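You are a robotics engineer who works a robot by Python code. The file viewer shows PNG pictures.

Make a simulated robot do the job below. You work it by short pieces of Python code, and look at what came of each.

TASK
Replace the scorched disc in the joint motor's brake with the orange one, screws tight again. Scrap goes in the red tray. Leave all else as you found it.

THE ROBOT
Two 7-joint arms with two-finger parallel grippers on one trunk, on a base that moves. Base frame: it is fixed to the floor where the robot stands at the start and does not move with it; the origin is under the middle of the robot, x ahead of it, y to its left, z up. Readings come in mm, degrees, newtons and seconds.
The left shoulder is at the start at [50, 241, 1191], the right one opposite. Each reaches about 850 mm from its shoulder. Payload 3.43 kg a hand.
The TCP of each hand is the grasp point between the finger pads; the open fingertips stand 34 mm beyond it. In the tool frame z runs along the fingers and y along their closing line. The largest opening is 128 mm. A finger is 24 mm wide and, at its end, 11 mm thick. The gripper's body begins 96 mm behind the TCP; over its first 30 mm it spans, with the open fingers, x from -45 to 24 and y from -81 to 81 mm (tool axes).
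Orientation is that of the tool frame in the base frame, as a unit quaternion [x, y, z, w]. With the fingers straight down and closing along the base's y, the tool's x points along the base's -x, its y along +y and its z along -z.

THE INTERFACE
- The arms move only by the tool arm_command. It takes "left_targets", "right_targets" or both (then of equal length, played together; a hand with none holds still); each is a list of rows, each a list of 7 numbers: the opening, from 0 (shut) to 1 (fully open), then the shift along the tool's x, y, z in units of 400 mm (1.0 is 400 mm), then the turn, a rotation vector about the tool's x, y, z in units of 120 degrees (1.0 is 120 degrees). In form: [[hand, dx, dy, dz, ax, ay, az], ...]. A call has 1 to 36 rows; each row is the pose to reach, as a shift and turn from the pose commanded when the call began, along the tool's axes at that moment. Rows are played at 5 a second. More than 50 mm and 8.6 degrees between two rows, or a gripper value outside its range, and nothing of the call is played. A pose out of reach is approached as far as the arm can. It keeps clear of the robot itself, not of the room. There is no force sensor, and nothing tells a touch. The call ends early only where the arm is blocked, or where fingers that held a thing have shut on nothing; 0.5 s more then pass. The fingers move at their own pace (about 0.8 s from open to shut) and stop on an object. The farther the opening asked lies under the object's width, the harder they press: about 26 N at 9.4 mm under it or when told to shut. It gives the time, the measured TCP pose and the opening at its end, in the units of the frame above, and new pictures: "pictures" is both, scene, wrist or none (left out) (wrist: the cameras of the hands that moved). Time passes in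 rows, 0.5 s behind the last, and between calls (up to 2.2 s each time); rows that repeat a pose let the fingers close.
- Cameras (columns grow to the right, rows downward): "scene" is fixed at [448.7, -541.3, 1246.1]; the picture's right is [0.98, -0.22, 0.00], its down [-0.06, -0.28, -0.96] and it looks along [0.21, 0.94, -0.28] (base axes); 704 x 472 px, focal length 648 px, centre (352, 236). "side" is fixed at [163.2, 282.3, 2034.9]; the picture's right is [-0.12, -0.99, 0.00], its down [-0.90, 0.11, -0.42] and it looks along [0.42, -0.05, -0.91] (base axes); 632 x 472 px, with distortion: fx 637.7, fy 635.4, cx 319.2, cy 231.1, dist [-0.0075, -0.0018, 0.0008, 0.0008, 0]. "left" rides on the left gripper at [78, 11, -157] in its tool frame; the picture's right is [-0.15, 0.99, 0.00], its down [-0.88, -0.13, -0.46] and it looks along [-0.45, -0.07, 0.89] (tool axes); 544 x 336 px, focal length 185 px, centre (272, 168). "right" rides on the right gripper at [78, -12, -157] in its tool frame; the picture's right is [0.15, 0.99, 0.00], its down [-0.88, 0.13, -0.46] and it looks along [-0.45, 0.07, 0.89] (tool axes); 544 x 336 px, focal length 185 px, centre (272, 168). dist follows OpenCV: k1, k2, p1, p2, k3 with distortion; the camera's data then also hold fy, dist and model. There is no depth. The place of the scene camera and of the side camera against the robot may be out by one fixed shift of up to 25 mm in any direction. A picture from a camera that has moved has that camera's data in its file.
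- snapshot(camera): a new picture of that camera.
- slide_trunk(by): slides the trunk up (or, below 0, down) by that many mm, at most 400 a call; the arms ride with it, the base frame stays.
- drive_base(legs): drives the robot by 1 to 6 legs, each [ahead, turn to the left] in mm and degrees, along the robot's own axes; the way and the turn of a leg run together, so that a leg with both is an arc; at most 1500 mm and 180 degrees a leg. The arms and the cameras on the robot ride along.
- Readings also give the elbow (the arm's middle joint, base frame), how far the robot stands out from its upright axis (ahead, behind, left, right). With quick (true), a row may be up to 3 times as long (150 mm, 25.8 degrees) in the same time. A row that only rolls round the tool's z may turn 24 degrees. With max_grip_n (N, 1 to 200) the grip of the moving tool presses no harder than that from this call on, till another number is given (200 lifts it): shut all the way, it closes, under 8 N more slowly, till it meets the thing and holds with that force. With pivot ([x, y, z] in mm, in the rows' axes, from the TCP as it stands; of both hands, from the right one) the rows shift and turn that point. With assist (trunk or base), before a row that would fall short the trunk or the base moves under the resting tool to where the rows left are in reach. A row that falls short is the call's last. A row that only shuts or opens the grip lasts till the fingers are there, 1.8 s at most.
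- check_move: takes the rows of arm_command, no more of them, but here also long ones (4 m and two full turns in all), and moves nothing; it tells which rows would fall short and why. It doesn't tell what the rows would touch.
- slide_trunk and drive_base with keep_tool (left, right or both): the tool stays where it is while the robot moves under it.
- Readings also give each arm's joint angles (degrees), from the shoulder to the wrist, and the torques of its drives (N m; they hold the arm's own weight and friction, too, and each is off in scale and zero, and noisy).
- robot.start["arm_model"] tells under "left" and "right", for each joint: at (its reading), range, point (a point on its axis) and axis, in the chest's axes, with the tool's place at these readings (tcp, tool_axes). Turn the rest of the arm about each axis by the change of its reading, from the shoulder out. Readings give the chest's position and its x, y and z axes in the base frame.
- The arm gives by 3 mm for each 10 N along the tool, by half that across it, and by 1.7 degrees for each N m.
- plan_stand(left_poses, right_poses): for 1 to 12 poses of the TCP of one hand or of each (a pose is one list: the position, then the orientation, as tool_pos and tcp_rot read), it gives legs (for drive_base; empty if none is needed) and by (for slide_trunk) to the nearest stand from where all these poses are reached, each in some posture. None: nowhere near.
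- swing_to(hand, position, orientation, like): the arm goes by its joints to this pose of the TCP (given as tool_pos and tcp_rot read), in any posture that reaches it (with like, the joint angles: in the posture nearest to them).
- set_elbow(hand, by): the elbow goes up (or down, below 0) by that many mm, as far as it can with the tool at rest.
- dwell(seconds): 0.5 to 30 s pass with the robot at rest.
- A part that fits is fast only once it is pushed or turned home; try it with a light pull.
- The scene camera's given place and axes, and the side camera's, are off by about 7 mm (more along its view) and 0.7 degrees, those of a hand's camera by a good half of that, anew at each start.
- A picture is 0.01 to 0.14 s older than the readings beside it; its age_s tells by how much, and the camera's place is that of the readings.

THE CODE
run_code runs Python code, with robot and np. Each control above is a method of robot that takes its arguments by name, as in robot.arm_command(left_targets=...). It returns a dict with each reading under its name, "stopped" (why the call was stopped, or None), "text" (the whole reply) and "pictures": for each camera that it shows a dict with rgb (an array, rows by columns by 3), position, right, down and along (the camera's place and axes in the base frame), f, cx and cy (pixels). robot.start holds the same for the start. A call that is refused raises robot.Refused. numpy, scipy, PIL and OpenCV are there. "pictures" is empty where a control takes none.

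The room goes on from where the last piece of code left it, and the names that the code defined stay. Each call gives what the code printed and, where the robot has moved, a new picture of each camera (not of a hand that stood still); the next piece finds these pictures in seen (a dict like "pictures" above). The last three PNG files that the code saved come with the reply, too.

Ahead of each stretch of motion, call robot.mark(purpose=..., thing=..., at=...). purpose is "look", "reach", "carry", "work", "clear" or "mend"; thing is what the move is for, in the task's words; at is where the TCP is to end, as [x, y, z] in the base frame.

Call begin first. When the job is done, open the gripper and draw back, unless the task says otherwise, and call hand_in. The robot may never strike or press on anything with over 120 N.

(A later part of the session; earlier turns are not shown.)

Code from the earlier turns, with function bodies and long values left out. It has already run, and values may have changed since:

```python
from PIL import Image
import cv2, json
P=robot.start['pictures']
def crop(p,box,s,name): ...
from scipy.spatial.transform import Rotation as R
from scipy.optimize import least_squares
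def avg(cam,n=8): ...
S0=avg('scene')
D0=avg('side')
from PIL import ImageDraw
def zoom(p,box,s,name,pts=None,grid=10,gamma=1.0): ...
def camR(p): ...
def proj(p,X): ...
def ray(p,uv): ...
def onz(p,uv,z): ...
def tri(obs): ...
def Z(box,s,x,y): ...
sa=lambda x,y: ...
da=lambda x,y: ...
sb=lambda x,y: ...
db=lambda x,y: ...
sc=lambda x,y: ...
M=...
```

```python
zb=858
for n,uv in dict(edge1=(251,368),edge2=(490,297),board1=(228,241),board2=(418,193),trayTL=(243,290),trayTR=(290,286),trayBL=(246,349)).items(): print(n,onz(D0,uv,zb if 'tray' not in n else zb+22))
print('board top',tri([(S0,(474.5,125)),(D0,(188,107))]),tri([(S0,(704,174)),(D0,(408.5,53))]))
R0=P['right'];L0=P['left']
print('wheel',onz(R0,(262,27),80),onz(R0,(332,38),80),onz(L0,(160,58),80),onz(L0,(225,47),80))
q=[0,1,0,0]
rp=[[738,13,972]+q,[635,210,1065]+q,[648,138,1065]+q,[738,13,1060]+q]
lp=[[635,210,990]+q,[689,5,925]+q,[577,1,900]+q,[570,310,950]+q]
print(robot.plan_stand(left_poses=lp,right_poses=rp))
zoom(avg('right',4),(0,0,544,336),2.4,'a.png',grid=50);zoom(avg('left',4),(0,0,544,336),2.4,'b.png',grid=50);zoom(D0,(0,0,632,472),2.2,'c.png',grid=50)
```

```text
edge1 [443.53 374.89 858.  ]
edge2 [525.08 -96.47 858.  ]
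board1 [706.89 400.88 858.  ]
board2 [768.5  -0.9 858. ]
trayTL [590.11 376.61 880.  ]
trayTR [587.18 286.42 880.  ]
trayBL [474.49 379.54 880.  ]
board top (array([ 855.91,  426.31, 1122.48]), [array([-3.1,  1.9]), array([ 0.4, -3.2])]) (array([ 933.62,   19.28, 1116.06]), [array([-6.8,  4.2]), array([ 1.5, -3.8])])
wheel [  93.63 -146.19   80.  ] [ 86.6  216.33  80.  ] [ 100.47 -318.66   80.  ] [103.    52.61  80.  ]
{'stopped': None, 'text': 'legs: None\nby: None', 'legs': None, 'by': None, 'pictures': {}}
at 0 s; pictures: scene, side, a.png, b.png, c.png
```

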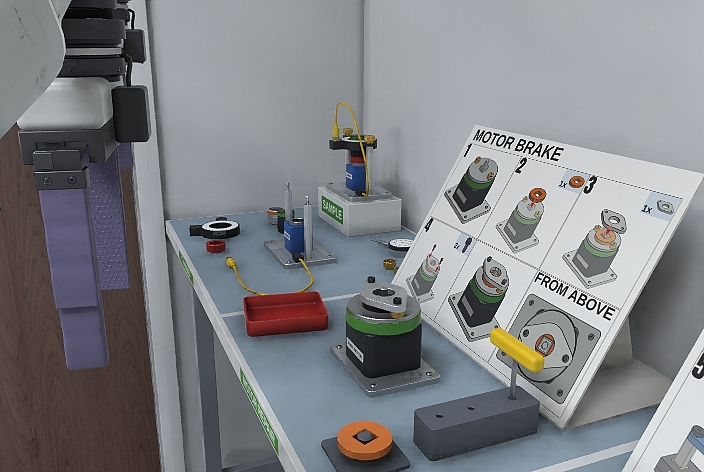

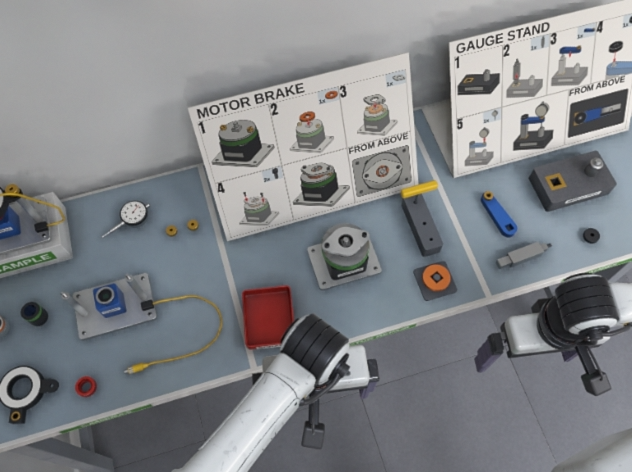

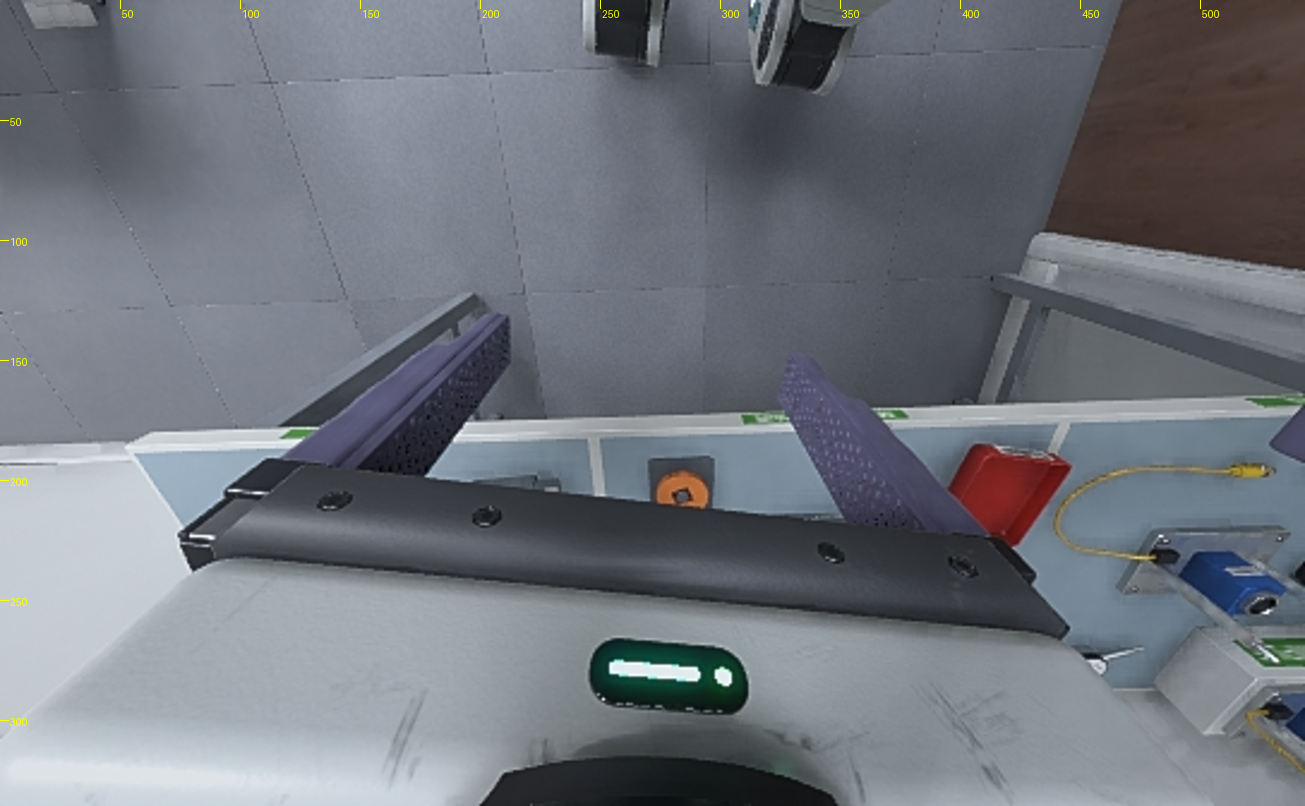

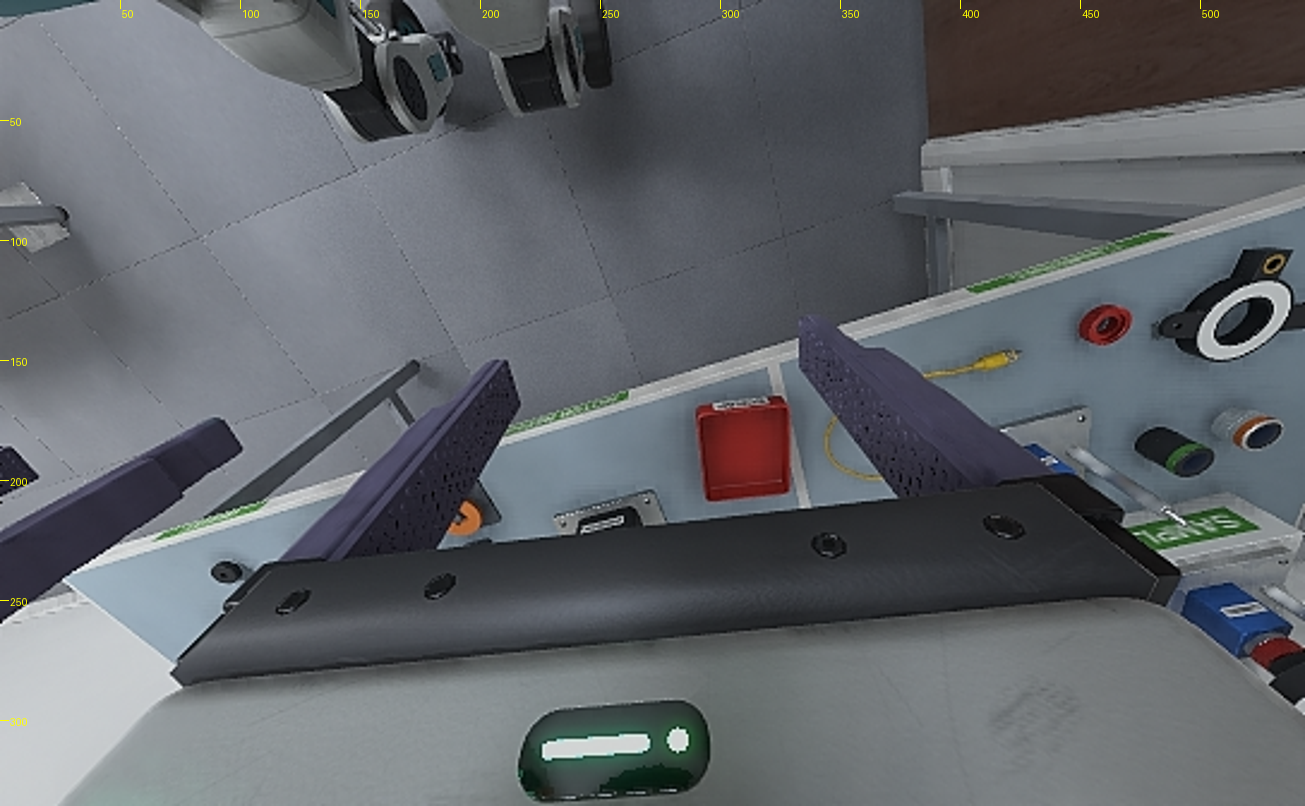

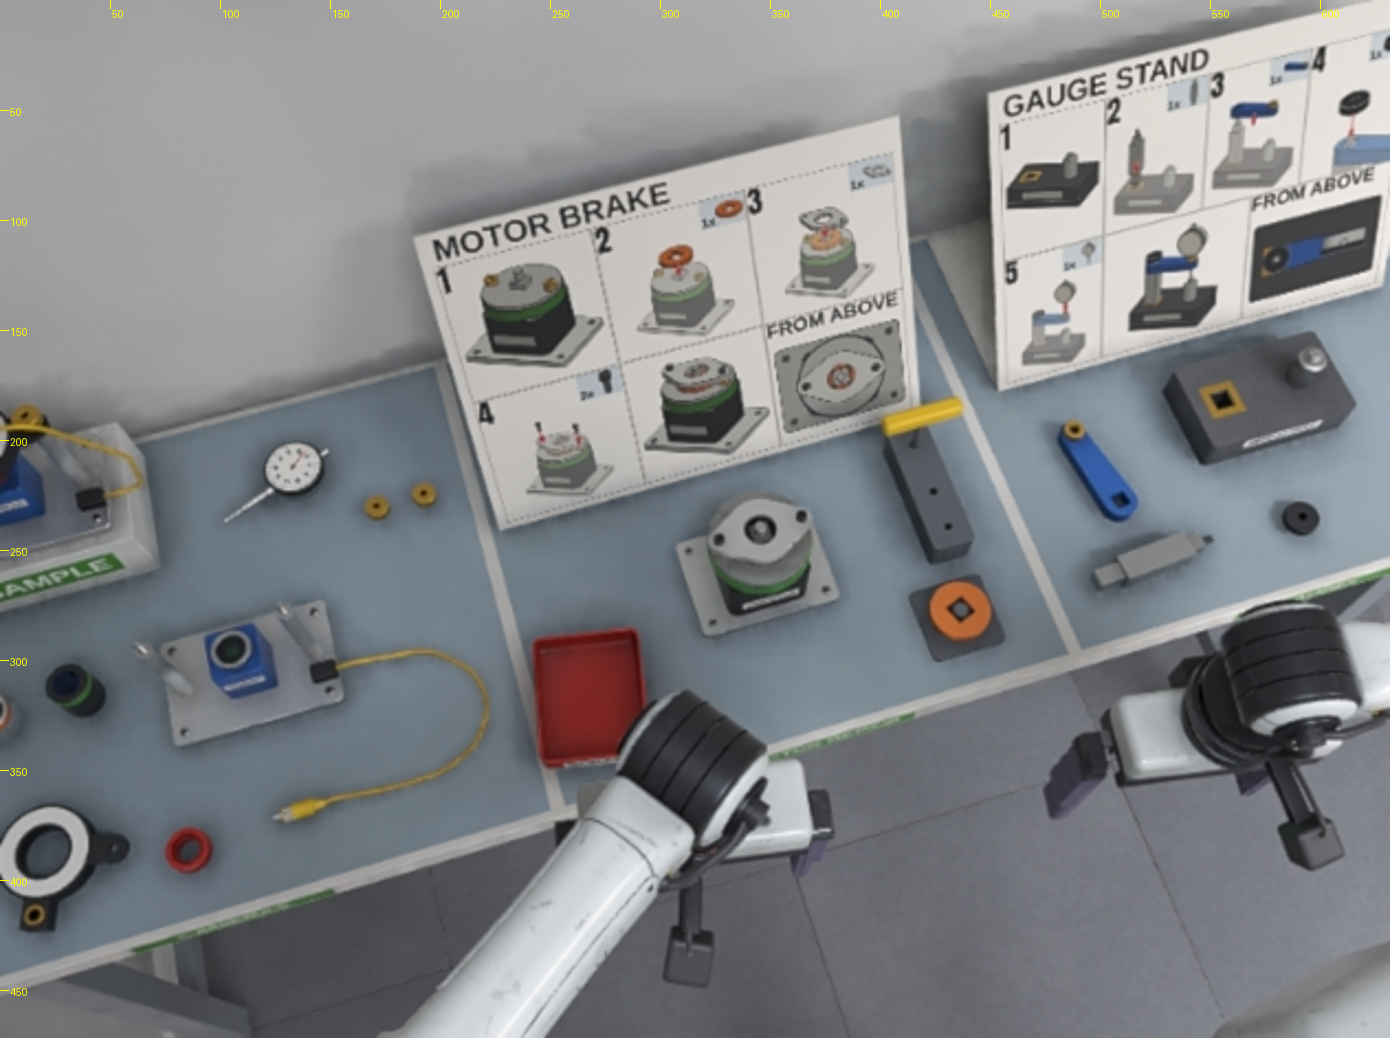

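```python
AM=robot.start['arm_model']
def fk(side,qd,full=False):
    m=AM[side];Rm=np.eye(3);t=np.zeros(3);pts=[];axs=[]
    for i in range(7):
        a=np.array(m['axis'][i]);a=a/np.linalg.norm(a);p=np.array(m['point'][i])
        pts.append(Rm@p+t);axs.append(Rm@a)
        r=R.from_rotvec(a*np.radians(qd[i]-m['at'][i])).as_matrix()
        t=t+Rm@(p-r@p);Rm=Rm@r
    pos=Rm@np.array(m['tcp'])+t;rot=Rm@np.array(m['tool_axes']).T
    return (pos,rot,np.array(pts),np.array(axs)) if full else (pos,rot)
def Rd(yaw): return R.from_euler('z',yaw,degrees=True).as_matrix()@np.diag([-1.,1,-1])
def Q(yaw): return list(R.from_matrix(Rd(yaw)).as_quat())
def ik(side,pos,rot,stand,q0=None):
    x,y,h,z=stand;Rc=R.from_euler('z',h,degrees=True).as_matrix()
    p=Rc.T@(np.array(pos)-[x,y,z]);r=Rc.T@rot
    rg=np.array(AM[side]['range']);q0=np.array(AM[side]['at'] if q0 is None else q0,float)
    def f(q):
        a,b=fk(side,q);return np.r_[a-p,R.from_matrix(b@r.T).as_rotvec()*300,(q-q0)*0.003]
    s=least_squares(f,np.clip(q0,rg[:,0]+3.1,rg[:,1]-3.1),bounds=(rg[:,0]+3,rg[:,1]-3))
    e=Rc@fk(side,s.x,True)[2][3]+[x,y,z]
    return s.x,np.linalg.norm(s.fun[:6]),e
for name,kw in dict(r=dict(right_poses=rp),l=dict(left_poses=lp),rk=dict(right_poses=rp[:1]),rs=dict(right_poses=rp[1:3]),lall=dict(left_poses=rp+lp),rall=dict(right_poses=rp+lp)).items():
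    print(name,robot.plan_stand(**kw)['text'].replace('\n',' '))
for st in [(200,40,10,1191),(240,50,10,1191),(240,50,10,1120)]:
    print(st)
    for p in rp: print(' R',p[:3],*ik('right',p[:3],Rd(10),st))
    for p in lp: print(' L',p[:3],*ik('left',p[:3],Rd(10),st))
```

```text
r legs: [[0.0, 33.7], [270.4, 0.0], [0.0, -33.7]] by: 0.0
l legs: [[0.0, -18.4], [237.2, 0.0], [0.0, 18.4]] by: 0.0
rk legs: [[0.0, 33.7], [270.4, 0.0], [0.0, -33.7]] by: 0.0
rs legs: [[0.0, 33.7], [270.4, 0.0], [0.0, -33.7]] by: 0.0
lall legs: [[0.0, -33.7], [270.4, 0.0], [0.0, 33.7]] by: 0.0
rall legs: [[0.0, 45.0], [318.2, 0.0], [0.0, -45.0]] by: 0.0
(200, 40, 10, 1191)
 R [738, 13, 972] [  86.19   24.92  -81.07   80.77  -94.61   96.65 -124.7 ] 0.00016198324535095593 [ 595.35 -249.57 1174.81]
 R [635, 210, 1065] [  97.22   -7.51  -78.13   64.22  -88.21  102.91 -107.33] 0.0002980728629816449 [ 577.95  -77.32 1233.32]
 R [648, 138, 1065] [  95.26    6.03  -76.58   78.97  -87.42  104.68 -106.11] 0.00016249219588296306 [ 597.32 -148.18 1224.05]
 R [738, 13, 1060] [  93.97   23.04  -76.52   77.29  -89.69  105.46 -125.27] 0.00018952590759945996 [ 596.53 -239.91 1215.89]
 L [635, 210, 990] [ -63.    144.     64.88  108.47  -72.08   69.65 -114.52] 53.68503724044355 [ 411.53  492.28 1302.08]
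 L [689, 5, 925] [ -63.    144.     62.02  118.15  -77.38   48.22 -104.69] 228.62106669105358 [ 411.63  492.67 1301.16]
 L [577, 1, 900] [-63.   144.    60.88 129.05 -81.92  47.74 -93.51] 201.93763599252927 [ 411.66  492.83 1300.8 ]
 L [570, 310, 950] [ -51.64  144.     40.77  114.57  -68.62   57.85 -121.1 ] 0.0001855135825161638 [ 386.46  492.04 1339.47]
(240, 50, 10, 1191)
 R [738, 13, 972] [  84.91   29.64  -80.03   92.68  -94.11   97.62 -117.63] 0.00010093258024344265 [ 628.95 -264.53 1169.6 ]
 R [635, 210, 1065] [ 96.38  -4.67 -77.06  75.92 -86.73 103.54 -98.31] 0.00018467572844123558 [ 623.69  -81.82 1229.58]
 R [648, 138, 1065] [ 94.5    8.49 -75.36  89.51 -85.52 105.3  -97.81] 9.260804078056399e-05 [ 639.17 -151.48 1220.3 ]
 R [738, 13, 1060] [  92.59   27.66  -74.53   89.36  -87.8   106.68 -117.67] 0.00011242815572661365 [ 631.87 -254.53 1209.09]
 L [635, 210, 990] [ -63.    144.     66.54  114.32  -72.94   70.64 -108.3 ] 42.01366889572248 [ 451.45  502.07 1302.62]
 L [689, 5, 925] [ -63.    144.     62.98  121.96  -78.22   48.75 -100.59] 220.7634723506485 [ 451.6   502.54 1301.47]
 L [577, 1, 900] [-63.   144.    61.79 133.21 -83.08  47.86 -88.96] 200.63107332281777 [ 451.64  502.7  1301.09]
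 L [570, 310, 950] [ -46.44  144.     36.96  123.75  -69.95   53.93 -115.27] 0.0002023121159830475 [ 412.33  500.41 1357.06]
(240, 50, 10, 1120)
 R [738, 13, 972] [  91.05   28.2   -75.52   90.38  -88.94  104.96 -117.56] 0.00010779181064589675 [ 631.56 -257.18 1130.12]
 R [635, 210, 1065] [ 103.95   -6.94  -72.66   68.91  -82.13  109.27 -100.7 ] 0.00024723276402439676 [ 611.81  -72.   1199.37]
 R [648, 138, 1065] [101.69   6.18 -70.95  83.04 -80.2  111.22 -99.35] 0.00013313859816894676 [ 631.54 -140.59 1189.19]
 R [738, 13, 1060] [ 101.07   25.17  -73.54   83.12  -81.95  112.   -119.03] 0.00015485867125151397 [ 629.   -242.5  1180.97]
 L [635, 210, 990] [ -63.    144.     77.99  110.08  -68.45   82.78 -108.81] 34.55939041560217 [ 450.56  500.9  1235.34]
 L [689, 5, 925] [ -63.    144.     71.38  119.59  -73.55   56.31 -101.25] 205.38996609277586 [ 451.15  501.51 1233.18]
 L [577, 1, 900] [-63.   144.    71.75 131.25 -75.93  55.8  -89.68] 181.82048986160484 [ 451.12  501.47 1233.3 ]
 L [570, 310, 950] [ -34.8   144.     37.62  122.27  -56.82   60.81 -123.08] 0.00011037895702029777 [ 375.27  493.72 1322.77]
at 0 s; pictures: scene, side
```

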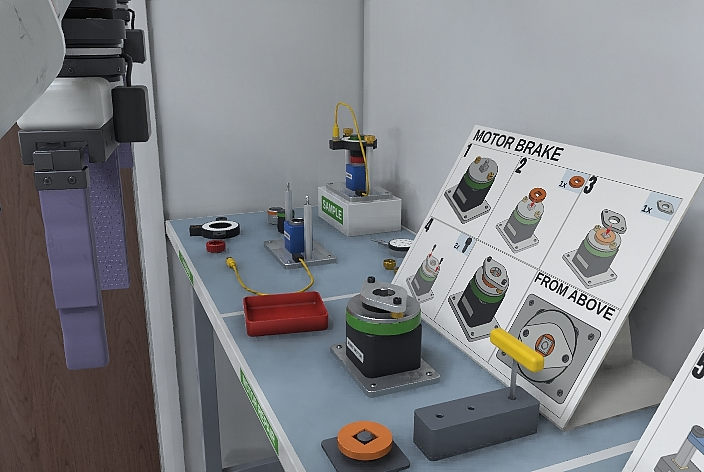

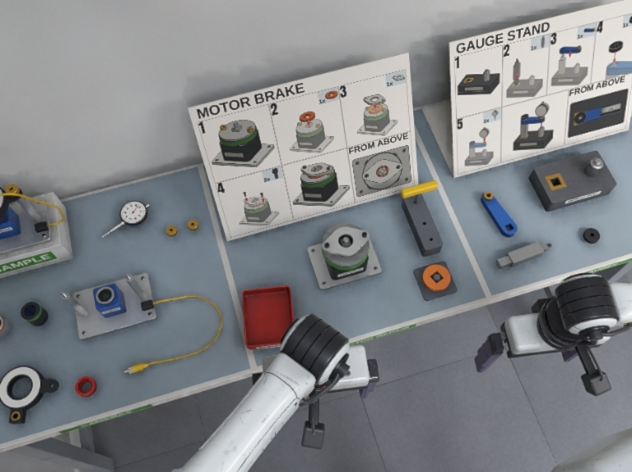

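```python
CMD={'right':[np.array([368.6,-55.6,1079.3]),Rd(0),1.0],'left':[np.array([344.6,275.,1119.8]),Rd(0),1.0]}
def row(side,pos,rot,op):
    p0,r0,_=CMD[side]
    return [float(op)]+list(r0.T@(np.array(pos,float)-p0)/400)+list(np.degrees(R.from_matrix(r0.T@rot).as_rotvec())/120)
def rel(st,p):
    x,y,h,z=st;Rc=R.from_euler('z',h,degrees=True).as_matrix();return Rc.T@(np.array(p)-[x,y,z])+[0,0,1191]
for st in [(225,40,10,1191),(200,150,10,1191)]:
    print(st)
    for p in rp+lp:
        r=robot.check_move(right_targets=[row('right',rel(st,p[:3]),Rd(0),1)]);print(p[:3],r['text'].replace('\n',' | '), ik('right',p[:3],Rd(10),st)[0])
print(onz(D0,(590,450),1400),onz(D0,(590,450),1550))
```

```text
(225, 40, 10, 1191)
[738, 13, 972] every row is in reach [  85.5    26.92  -80.55   87.62  -94.35   97.21 -119.92]
[635, 210, 1065] every row is in reach [  96.86   -6.79  -77.59   70.11  -87.44  103.18 -102.07]
[648, 138, 1065] every row is in reach [  94.92    6.57  -75.97   84.46  -86.41  104.95 -101.04]
[738, 13, 1060] every row is in reach [  93.21   25.01  -75.43   84.25  -88.62  106.12 -120.19]
[635, 210, 990] every row is in reach [  89.39   -5.37  -82.57   73.81  -92.69   97.01 -101.03]
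[689, 5, 925] every row is in reach [  80.22   31.45  -83.05  100.39  -97.88   93.25 -111.8 ]
[577, 1, 900] every row is in reach [  75.35   34.11  -85.92  122.8  -102.46   93.    -92.08]
[570, 310, 950] right hand would fall short: row 1 (row 1: the arm would meet the robot's body; short by 42.0 mm and 0.0 degrees; no clear posture reaches the last pose from here; it does with the tool turned by [15.0, 0.0, 0.0] degrees about the base axes; with assist the robot looks for a place from which the rows are in reach) [ 89.12 -20.   -90.    64.6  -91.03  87.52 -95.4 ]
(200, 150, 10, 1191)
[738, 13, 972] every row is in reach [  84.35   42.39  -78.87   90.9   -94.09   97.36 -132.17]
[635, 210, 1065] every row is in reach [  94.08   13.18  -75.13   89.24  -86.09  105.81 -102.89]
[648, 138, 1065] every row is in reach [  92.53   25.51  -73.15   97.64  -85.17  107.44 -106.8 ]
[738, 13, 1060] every row is in reach [  92.11   40.21  -73.95   87.57  -89.07  107.45 -132.28]
[635, 210, 990] every row is in reach [  87.16   14.8   -80.26   92.6   -92.37   99.12 -102.63]
[689, 5, 925] every row is in reach [  78.96   48.59  -81.18  103.87  -96.96   92.2  -125.43]
[577, 1, 900] every row is in reach [  74.24   56.82  -84.15  128.36 -101.3    89.53 -108.86]
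[570, 310, 950] every row is in reach [ 84.76  -3.08 -85.23  84.49 -95.72  94.5  -92.88]
[ 197.05   19.79 1400.  ] [ 189.05   81.81 1550.  ]
at 0 s; pictures: scene, side
```

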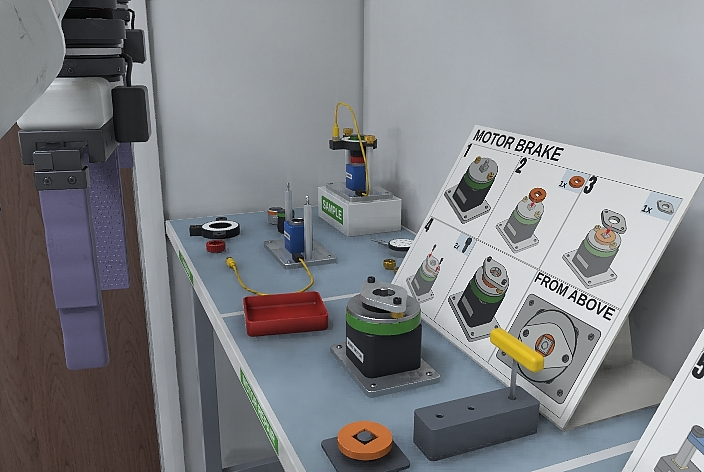

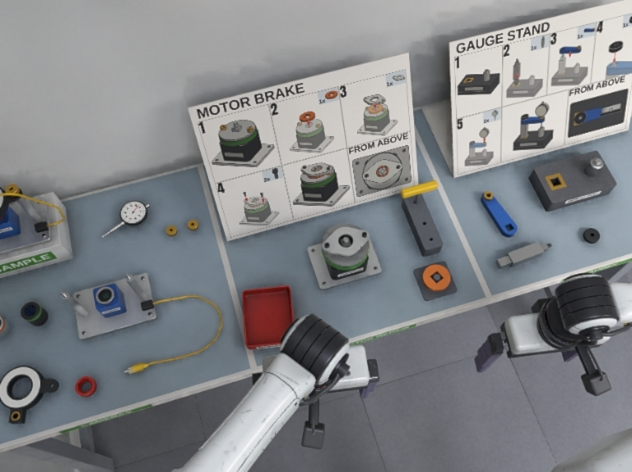

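```python
for st in [(234,23,11,1191),(234,23,11,1226)]:
  print(st)
  for p in [(635,210,1030),(648,138,1030)]:
    rows=[row('right',rel(st,p),Rd(0),.1)]
    base=rows[0]
    ang=[-60,0,60,120,180,240,265,200,120,40,-30,-65]
    rows+= [base[:4]+[0,0,a/120] for a in ang]
    print(p,robot.check_move(right_targets=rows)['text'])
  for p in [(689,5,925),(653,-1,925),(577,1,900),(653,-1,1020)]:
    a=rel(st,p);a[1]*=-1
    print('mirror',p,robot.check_move(right_targets=[row('right',a,Rd(0),.1)])['text'])
```

```text
(234, 23, 11, 1191)
(635, 210, 1030) every row is in reach
(648, 138, 1030) every row is in reach
mirror (689, 5, 925) every row is in reach
mirror (653, -1, 925) every row is in reach
mirror (577, 1, 900) every row is in reach
mirror (653, -1, 1020) every row is in reach
(234, 23, 11, 1226)
(635, 210, 1030) every row is in reach
(648, 138, 1030) every row is in reach
mirror (689, 5, 925) every row is in reach
mirror (653, -1, 925) every row is in reach
mirror (577, 1, 900) every row is in reach
mirror (653, -1, 1020) every row is in reach
at 0 s; pictures: scene, side
```

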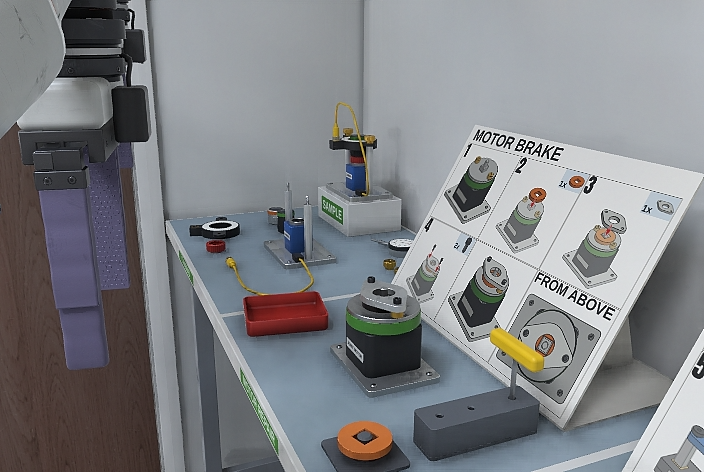

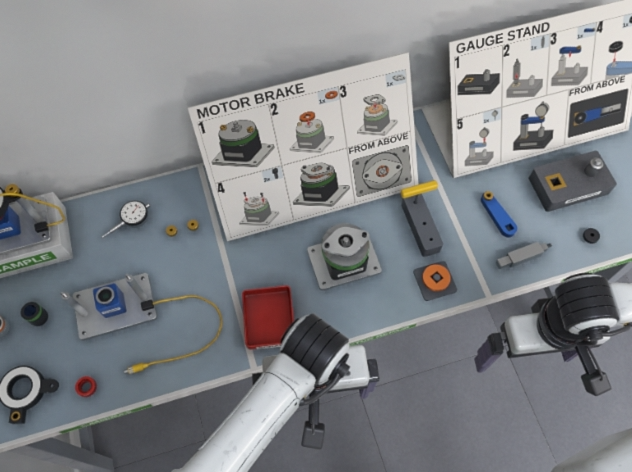

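```python
LOG=[]
def grab(r,tag,cams=('scene','side','left','right'),n=4):
    d={'tag':tag,'r':{k:v for k,v in r.items() if k!='pictures'},'cmd':{s:[np.array(v[0]),np.array(v[1]),v[2]] for s,v in CMD.items()}}
    for c in cams: d[c]=avg(c,n)
    LOG.append(d);return d
G0=grab(robot.start,'start')
robot.mark(purpose='reach',thing='hex key and joint motor',at=[606,39,1079])
r=robot.drive_base(legs=[[235,11]]);print(r['text'])
G1=grab(r,'driven')
zoom(G1['right'],(150,100,450,260),4.5,'a.png',grid=20);zoom(G1['left'],(100,90,400,250),4.5,'b.png',grid=20)
```

```text
clock: 2.0
left_tool_pos: [510.1, 354.9, 1118.8]
left_tcp_rot: [-0.092, 0.996, 0.0, 0.0]
left_opening: 127.9
left_joint angles: [-14.8, 129.9, 33.2, 120.3, -50.3, 81.5, -135.8]
left_joint torques: [7.83, 4.76, 4.64, -3.67, 0.0, 0.02, -0.02]
left_elbow: [254.2, 505.8, 1386.9]
right_tool_pos: [595.8, 34.2, 1080.4]
right_tcp_rot: [-0.093, 0.996, 0.001, 0.0]
right_opening: 128.1
right_joint angles: [94.0, 22.0, -70.8, 108.6, -79.5, 108.2, -91.1]
right_joint torques: [11.75, -0.16, 5.99, -1.79, 0.04, -0.02, 0.07]
right_elbow: [622.7, -248.8, 1220.2]
trunk travel left (down, up): [-362.0, 39.0]
robot x, y, heading: [221.8, 22.4, 10.7]
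stands out: [415.0, 280.0, 546.0, 402.0]
chest position: [223.9, 20.9, 1191.5]
chest axes: [[0.9826, 0.1859, -0.0004], [-0.1859, 0.9826, -0.0001], [0.0004, 0.0002, 1.0]]
at 2 s; pictures: scene, right, left, side, a.png, b.png
```

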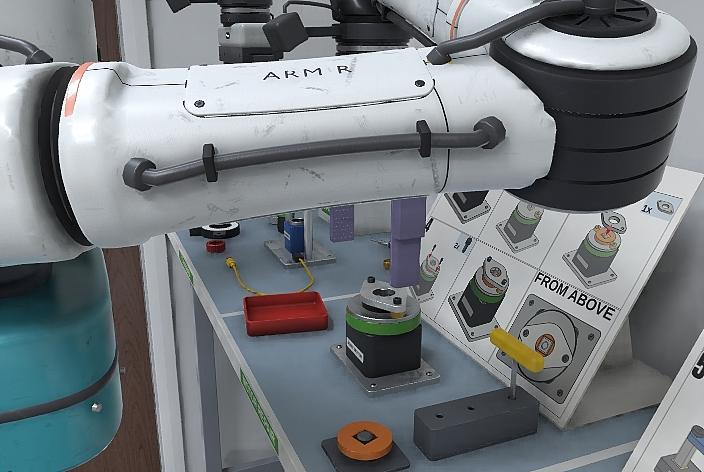

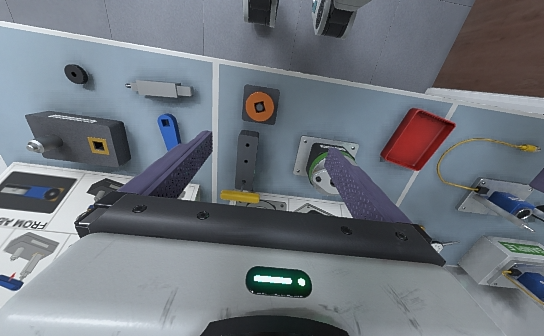

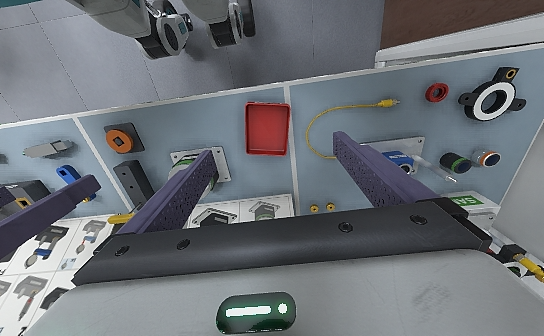

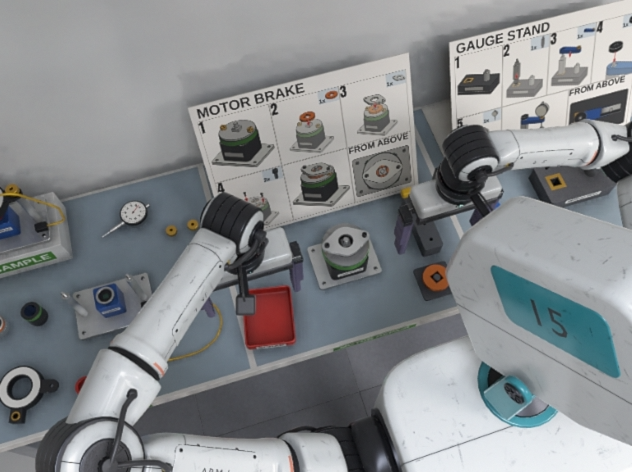

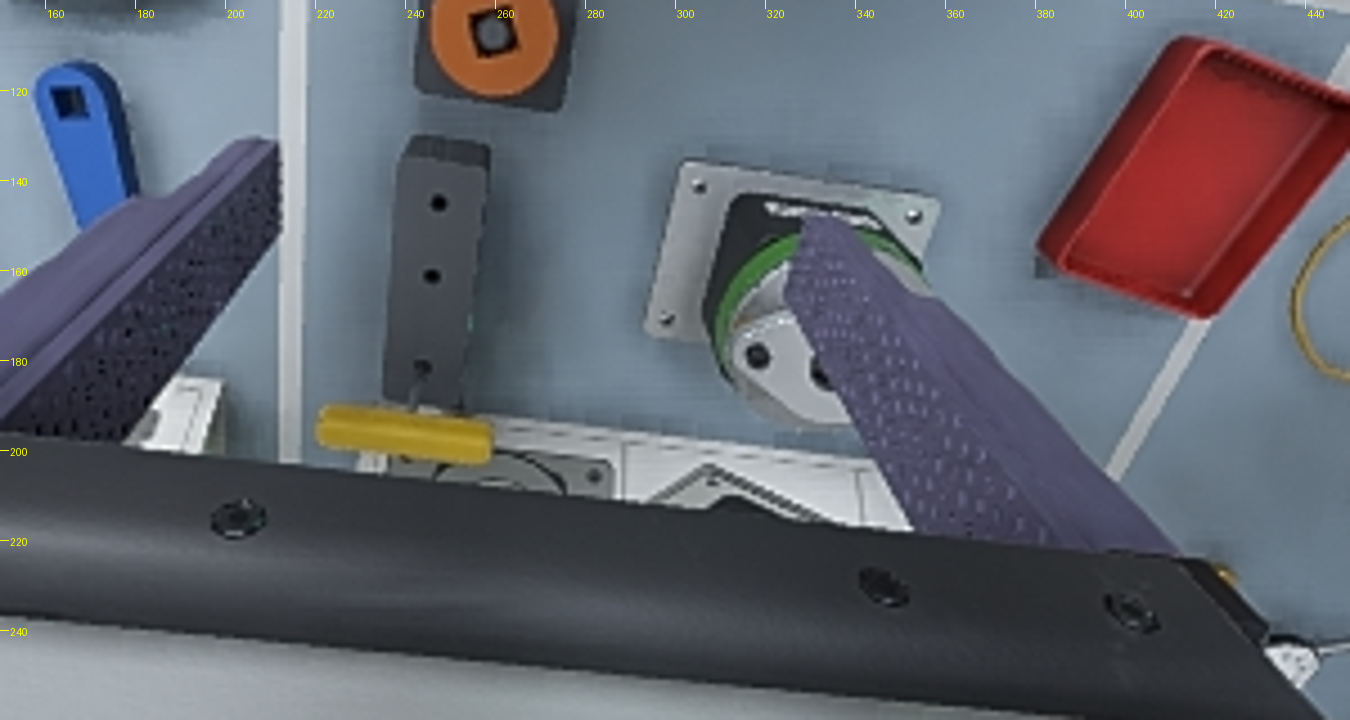

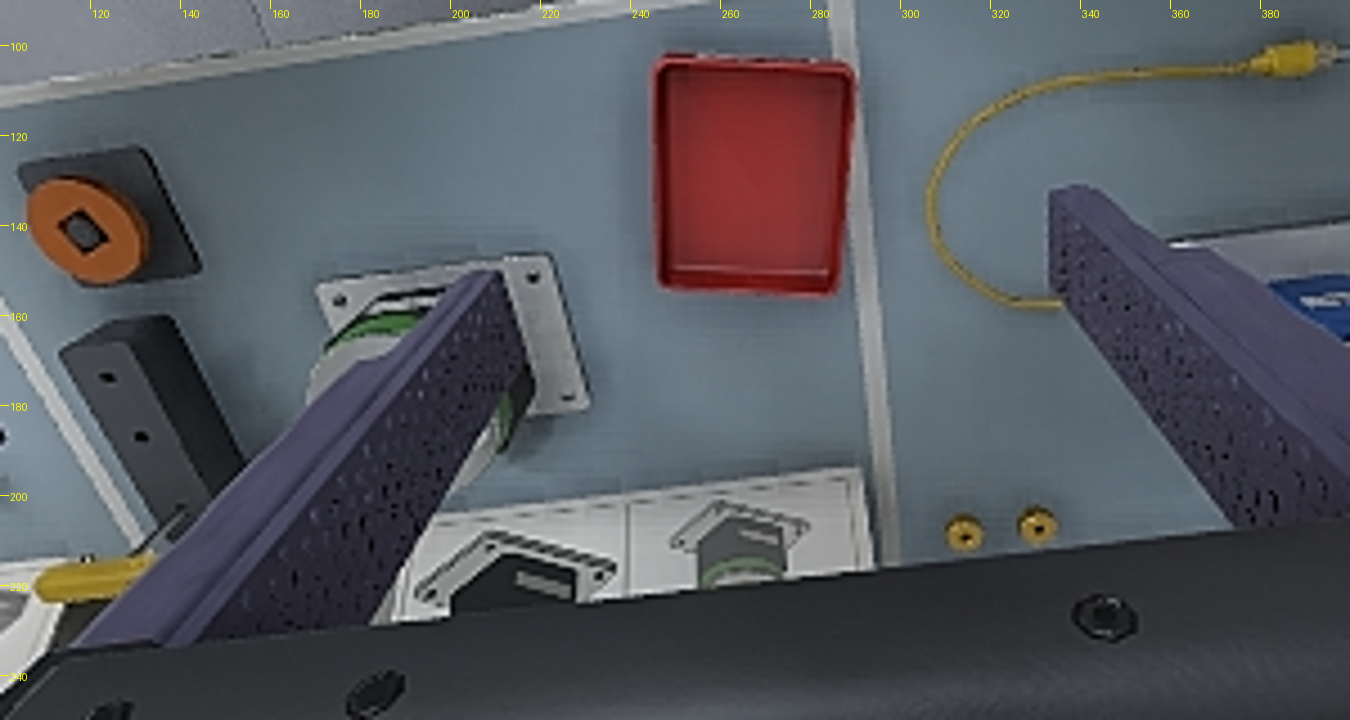

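```python
def tiles(specs,name,cols=2,T=600,gamma=1.0):
    # specs: (pic, centre uv, half size, overlay pts)
    n=len(specs);rows_=(n+cols-1)//cols;W=Image.new('RGB',(cols*T,rows_*T));info=[]
    for i,sp in enumerate(specs):
        p,c,h=sp[:3];pts=sp[3] if len(sp)>3 else None
        x0=int(round(c[0]-h));y0=int(round(c[1]-h));s=T/(2*h)
        zoom(p,(x0,y0,x0+2*h,y0+2*h),s,'/tmp/t.bmp',pts=pts,gamma=gamma,grid=10 if h>12 else 5)
        W.paste(Image.open('/tmp/t.bmp'),((i%cols)*T,(i//cols)*T));info.append((x0,y0,s))
    W.save(name)
    def back(X,Y):
        i=int(Y//T)*cols+int(X//T);x0,y0,s=info[i];return np.array([x0+(X%T)/s,y0+(Y%T)/s])
    return back
def pose(G,side): return np.array(G['r'][side+'_tool_pos']),R.from_quat(G['r'][side+'_tcp_rot']).as_matrix()
tA=tiles([(G1['scene'],(405,275),25),(G1['scene'],(343,230),25),(G1['side'],(402,240),25),(G1['side'],(298,275),25)],'a.png')
tB=tiles([(G1['right'],(205,140),20),(G0['right'],(332,157),20),(G0['left'],(210,160),20),(G1['left'],(340,142),20)],'b.png')
tC=tiles([(G1['right'],(246,163),25),(G1['right'],(325,160),37),(G1['left'],(130,165),37),(G1['left'],(200,165),37)],'c.png')
for G in (G0,G1):
  for s in ('left','right'):
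    p,r_=pose(G,s);print(s,r_.T@(G[s]['position']-p),(camR(G[s])@r_).round(4).tolist())
```

```text
left [  79.2   11.4 -159. ] [[-0.1457, 0.9893, -0.0008], [-0.8811, -0.13, -0.4547], [-0.45, -0.0656, 0.8906]]
right [  78.28  -12.06 -157.  ] [[0.1475, 0.989, -0.0009], [-0.8803, 0.131, -0.456], [-0.451, 0.0681, 0.89]]
left [  77.67   11.73 -158.1 ] [[-0.1436, 0.9896, -0.0004], [-0.8812, -0.1281, -0.4551], [-0.4503, -0.065, 0.8905]]
right [  77.47  -11.34 -156.94] [[0.1494, 0.9889, 0.0016], [-0.8802, 0.1338, -0.4555], [-0.4505, 0.0666, 0.8903]]
at 2 s; pictures: a.png, b.png, c.png
```

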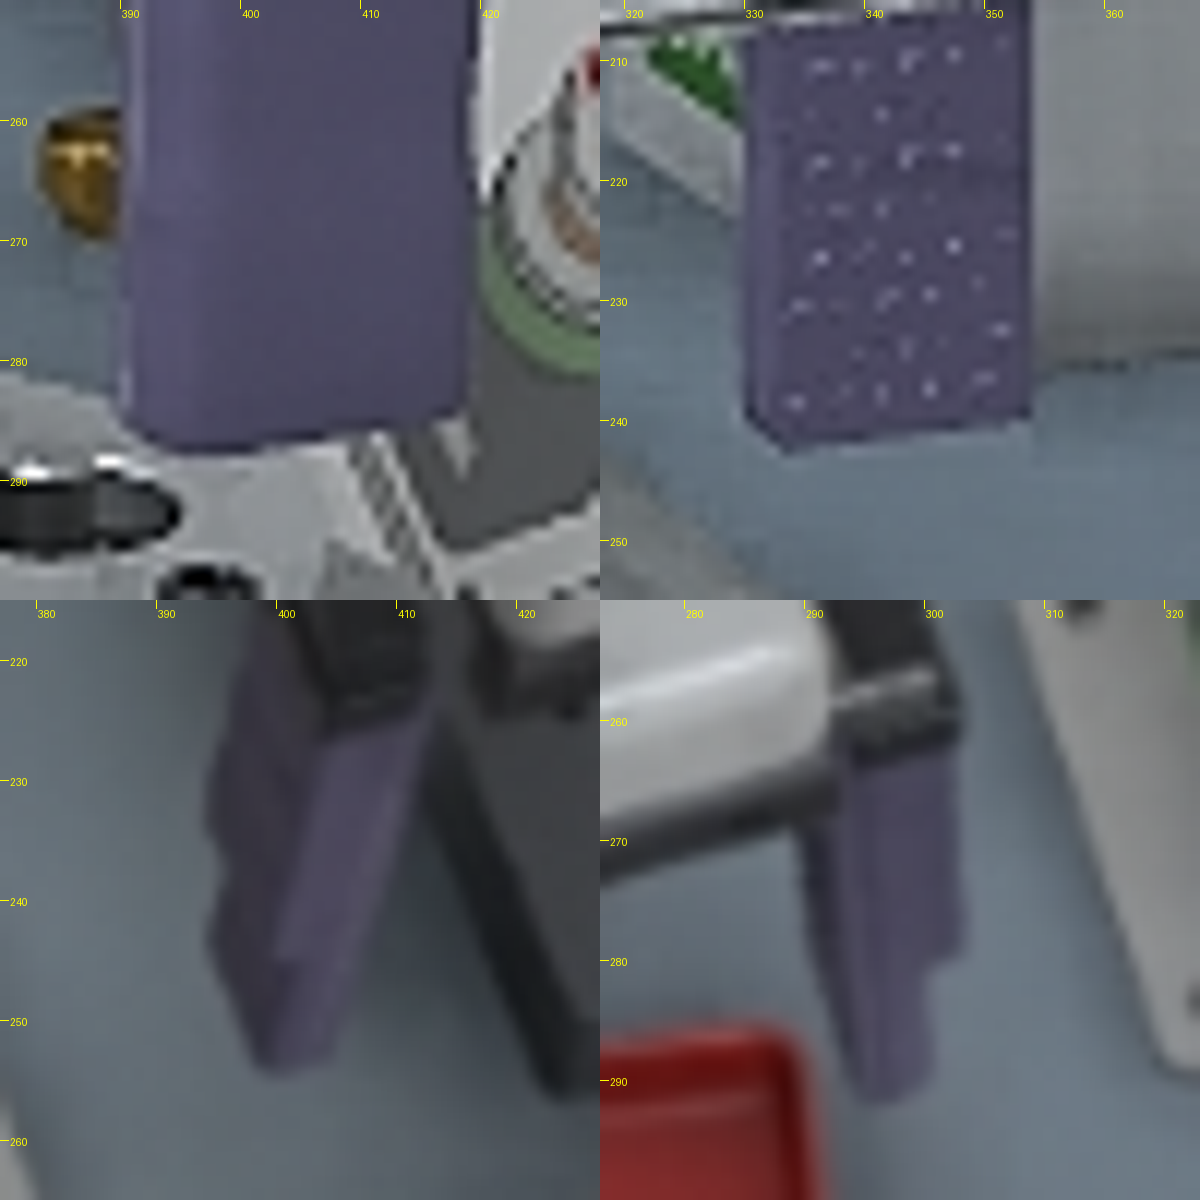

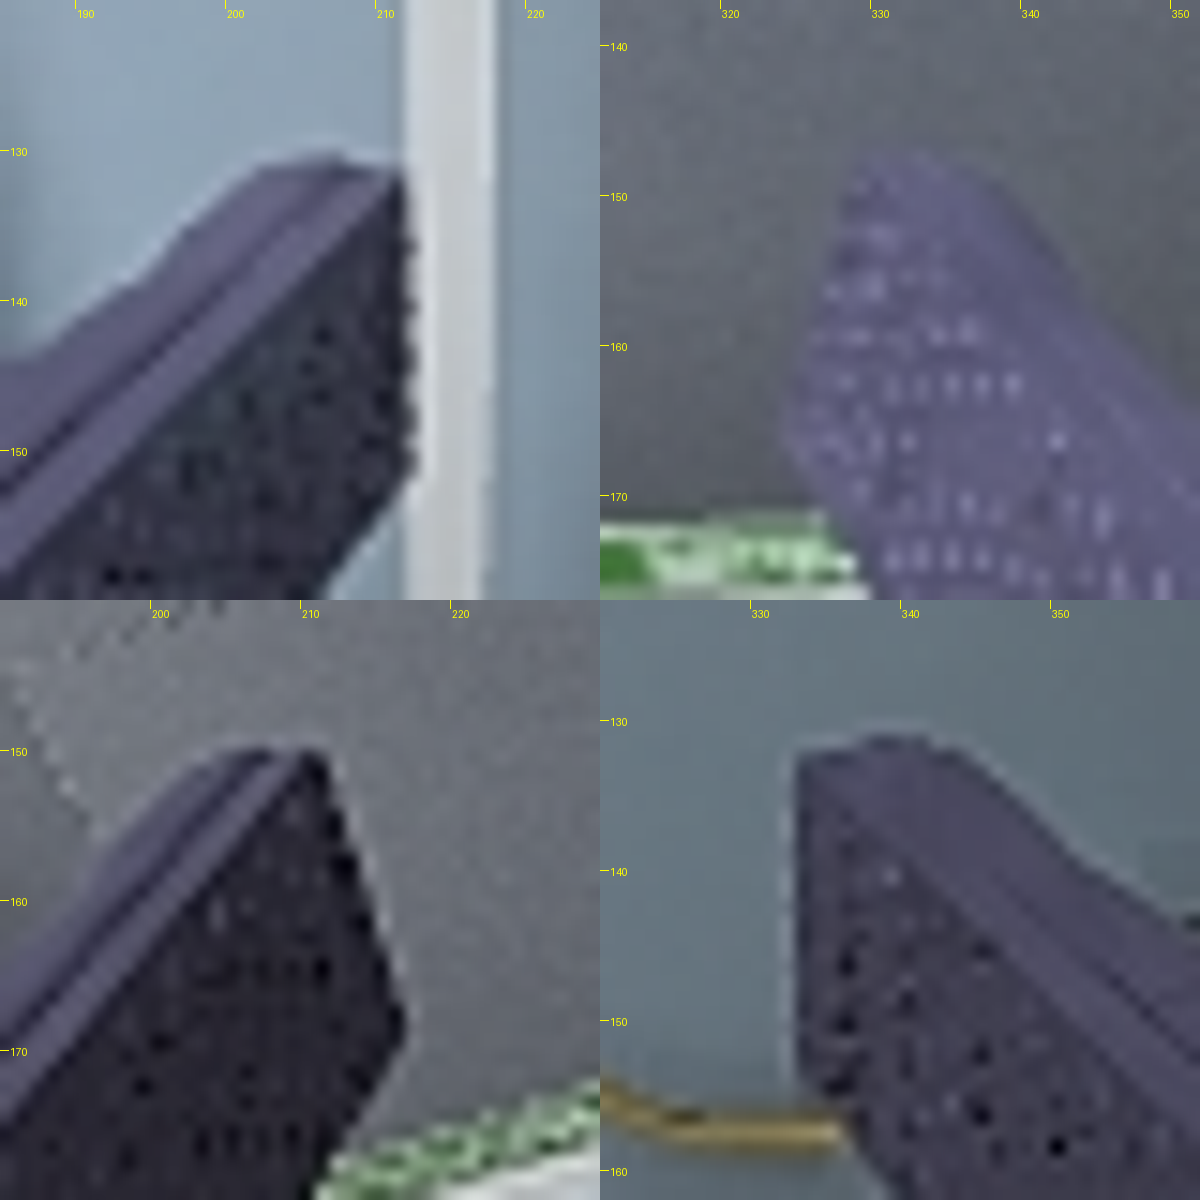

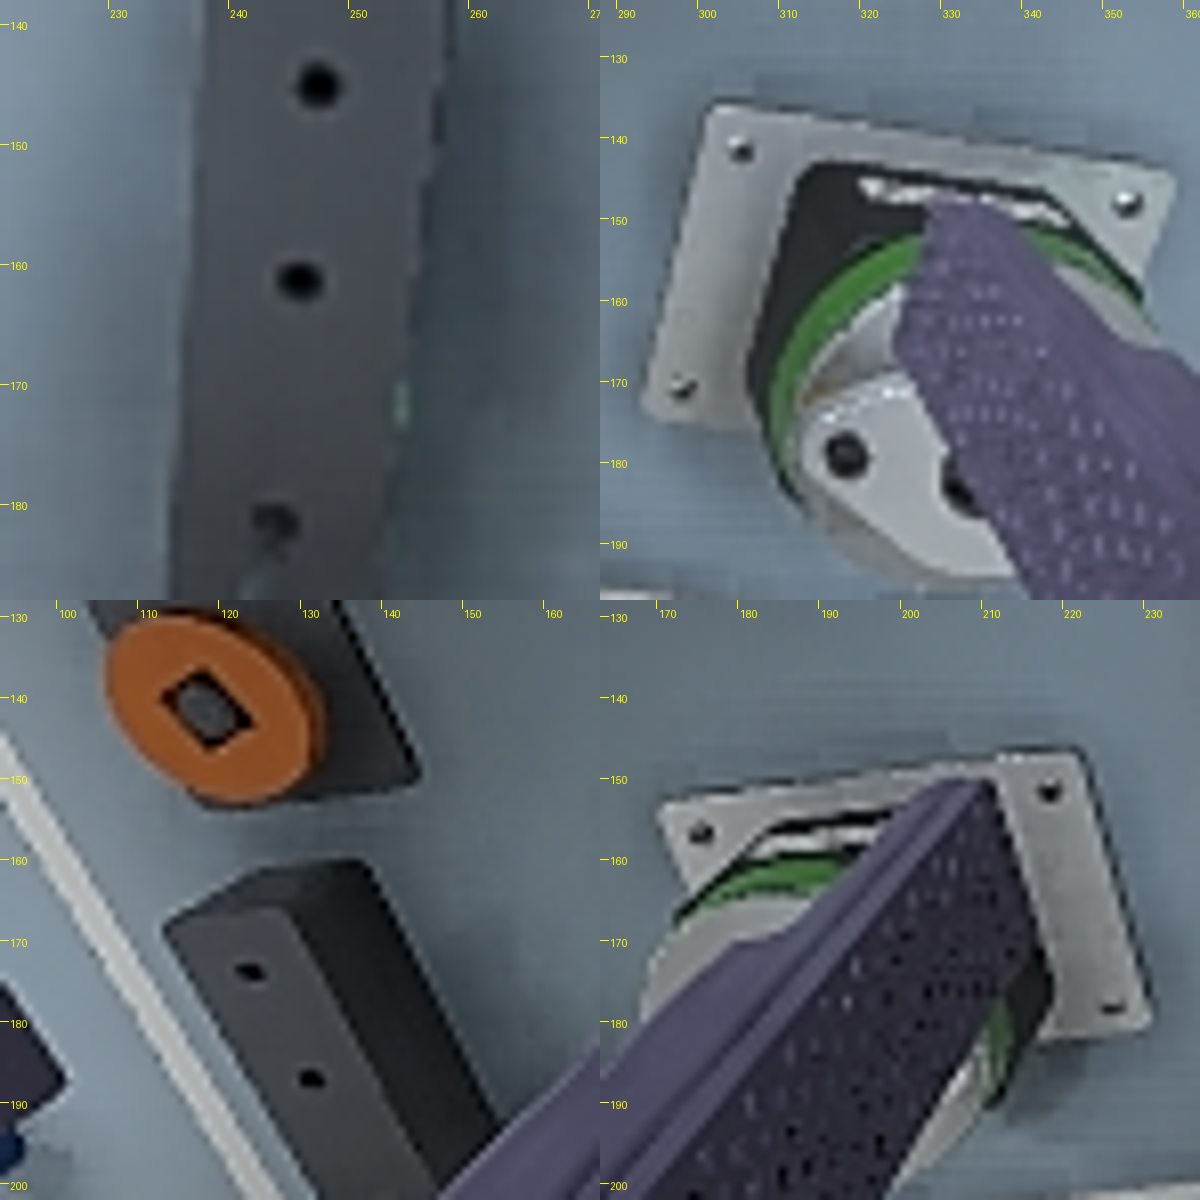

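```python
def rv(v): return R.from_rotvec(np.radians(v)).as_matrix()
def orth(Mx):
    u,_,v=np.linalg.svd(Mx);return u@v
HE={'left':(np.array([78,11.5,-157.2]),orth(np.array([[-0.146,0.9893,0],[-0.8807,-0.13,-0.4553],[-0.4504,-0.0665,0.8903]]))),
    'right':(np.array([78,-11.6,-157.2]),orth(np.array([[0.147,0.9891,0],[-0.8806,0.131,-0.4555],[-0.4505,0.067,0.8902]])))}
def mpose(G,s):
    p,r_=pose(G,s)
    if s not in G: return p,r_
    r2=orth(camR(G[s]).T@HE[s][1]); rm=orth(r_+r2)
    p2=G[s]['position']-rm@HE[s][0]
    return (p+p2)/2,rm
OBS=[] # (log index, cam, point, uv, sigma); point: name or (side,sx,sy) or (side,name)
def ob(i,c,pt,uv,s=0.3): OBS.append((i,c,pt,np.array(uv,float),s))
for k,(a,b) in M.items():
    s=1.0 if k=='key' else .3
    ob(0,'scene',k,a,s);ob(0,'side',k,b,.3)
ob(0,'scene','bBR',sa(936,977));ob(0,'side','bBL',da(157,485))
ob(0,'scene',('right',-1,1),(129.6,288.0),.5)
ob(1,'scene',('right',1,1),tA(783,455),.5);ob(1,'scene',('right',-1,1),tA(1033,418),.5)
ob(1,'side',('right',1,1),tA(328,1065),.8);ob(1,'side',('left',1,-1),tA(858,1105),.8)
for s,l in dict(right=[(404,172),(418,478),(858,150),(783,440)],left=[(322,750),(410,1035),(795,755),(795,1075)]).items():
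    for (sx,sy),uv in zip([(1,-1),(-1,-1),(1,1),(-1,1)],l): ob(1,s,(s,sx,sy),tB(*uv),.4)
for k,uv in dict(h1=(318,86),h2=(300,280),hk=(275,523),bFR=(740,149),bFL=(1127,204),bBR=(682,387),scrR=(848,458)).items(): ob(1,'right',k,tC(*uv))
ob(1,'right','disc',Z((150,100),4.5,494,31));ob(1,'right','key',Z((150,100),4.5,406,435),.5)
for k,uv in dict(disc=(207,709),h1=(250,971),h2=(311,1078),bFR=(701,833),bFL=(1049,792),bBL=(1113,1005)).items(): ob(1,'left',k,tC(*uv))
ob(0,'scene','bd1',(474.5,125),1);ob(0,'side','bd1',(188,107),1)
ob(0,'side','nut1',(423/2.2,494/2.2),.5);ob(1,'left','nut1',Z((100,90),4.5,965,534),.5);ob(0,'scene','nut1',(389.3,264.5),.7)
LEVEL=[('h1','h2'),('h1','hk'),('bFL','bFR'),('bFL','bBL'),('bFL','bBR'),('scrL','scrR')]
TP0={}
CAL={}
def camx(G,c,prm,ps=None):
    d=dict(G[c]) if c in G else dict(G0[c]);e=prm[c]
    if c in('scene','side'):
        Rm=rv(e[3:6])@orth(camR(G0[c]));pos=G0[c]['position']+e[:3]
    else:
        p,r_=ps if ps is not None else mpose(G,c)
        pos=p+r_@(HE[c][0]+e[:3]);Rm=rv(e[3:6])@HE[c][1]@r_.T
    d['position']=pos;d['right'],d['down'],d['along']=Rm;return d
def BA(show=True):
    names=sorted({o[2] for o in OBS if isinstance(o[2],str)})
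    tn=sorted({o[2] for o in OBS if not isinstance(o[2],str) and len(o[2])==2})
    ps=sorted({(o[0],o[1]) for o in OBS if o[1] in HE}|{(o[0],o[2][0]) for o in OBS if not isinstance(o[2],str)})
    mp={k:mpose(LOG[k[0]],k[1]) for k in ps}
    X0=[CAL['W'][n] if n in CAL.get('W',{}) else tri([(LOG[o[0]][o[1]],o[3]) for o in OBS if o[2]==n])[0] for n in names]
    x0=np.r_[np.zeros(24),12,34,0,np.zeros(6*len(ps)),np.ravel(X0),np.ravel([TP0[t] for t in tn])]
    def un(x):
        prm={c:x[6*i:6*i+6] for i,c in enumerate(('scene','side','left','right'))};prm['fin']=x[24:27];o=27
        pp={}
        for k in ps: pp[k]=(mp[k][0]+x[o:o+3],rv(x[o+3:o+6])@mp[k][1]);o+=6
        prm['poses']=pp;prm['W']={n:x[o+3*i:o+3*i+3] for i,n in enumerate(names)};o+=3*len(names)
        prm['T']={n:x[o+3*i:o+3*i+3] for i,n in enumerate(tn)}
        return prm
    def f(x,det=False):
        prm=un(x);res=[];cc={}
        for i,c,pt,uv,s in OBS:
            if (i,c) not in cc: cc[(i,c)]=camx(LOG[i],c,prm,prm['poses'].get((i,c)))
            if isinstance(pt,str): X=prm['W'][pt]
            else:
                p,r_=prm['poses'][(i,pt[0])];w,zt,dy=prm['fin']
                X=p+r_@(prm['T'][pt] if len(pt)==2 else np.array([pt[1]*w,pt[2]*(LOG[i]['r'][pt[0]+'_opening']/2+dy),zt]))
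            res.append((proj(cc[(i,c)],X)-uv)/s)
        if det: return res
        pr=[x[0:3]/14,x[3:6]/.6,x[6:9]/14,x[9:12]/.6,x[12:15]/3,x[15:18]/.35,x[18:21]/3,x[21:24]/.35,(x[24:27]-[12,34,0])/[1,.4,.4],(x[27:27+6*len(ps)].reshape(-1,6)/[.5,.5,.5,.07,.07,.07]).ravel()]
        pr.append([(prm['W'][a][2]-prm['W'][b][2])/.15 for a,b in LEVEL])
        return np.concatenate(res+pr)
    s=least_squares(f,x0,loss='soft_l1',f_scale=2,x_scale='jac',max_nfev=25);CAL.update(un(s.x))
    if show:
        for c in('scene','side','left','right','fin'):print(c,CAL[c])
        for n,v in {**CAL['W'],**CAL['T']}.items():print(n,v)
        rr=f(s.x,True);print('rms',np.sqrt(np.mean(np.square(rr))))
        for o,e in zip(OBS,rr):
            if np.abs(e).max()>2:print('big',o[:3],e*o[4])
def C(G,c): return camx(G,c,CAL)
BA()
```

```text
scene [ 2.99 10.96 -2.92  0.18 -0.17  0.08]
side [ 4.74  5.48 10.6  -0.16  0.21  0.13]
left [-3.23 -0.44  3.35 -0.12  0.14  0.15]
right [-0.98  1.21 -4.72  0.26 -0.05 -0.51]
fin [11.83 33.81  1.01]
bBL [677.81 242.36 860.92]
bBR [696.62 135.58 860.93]
bFL [605.38 228.99 860.92]
bFR [624.39 122.87 860.87]
bd1 [ 868.36  439.88 1119.23]
disc [586.08   8.26 872.32]
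h1 [662.22   6.51 886.7 ]
h2 [698.48  13.28 886.71]
hk [748.39  22.54 886.69]
key [748.3   21.96 943.56]
nut1 [751.08 478.68 881.39]
plate [651.32 182.04 951.77]
scrL [644.73 218.84 957.52]
scrR [657.44 145.56 957.47]
rms 0.8879516290519908
big (0, 'side', 'nut1') [0.47 1.78]
big (0, 'scene', 'nut1') [ 4.32 -0.56]
at 2 s; pictures: none, as the robot has not moved
```

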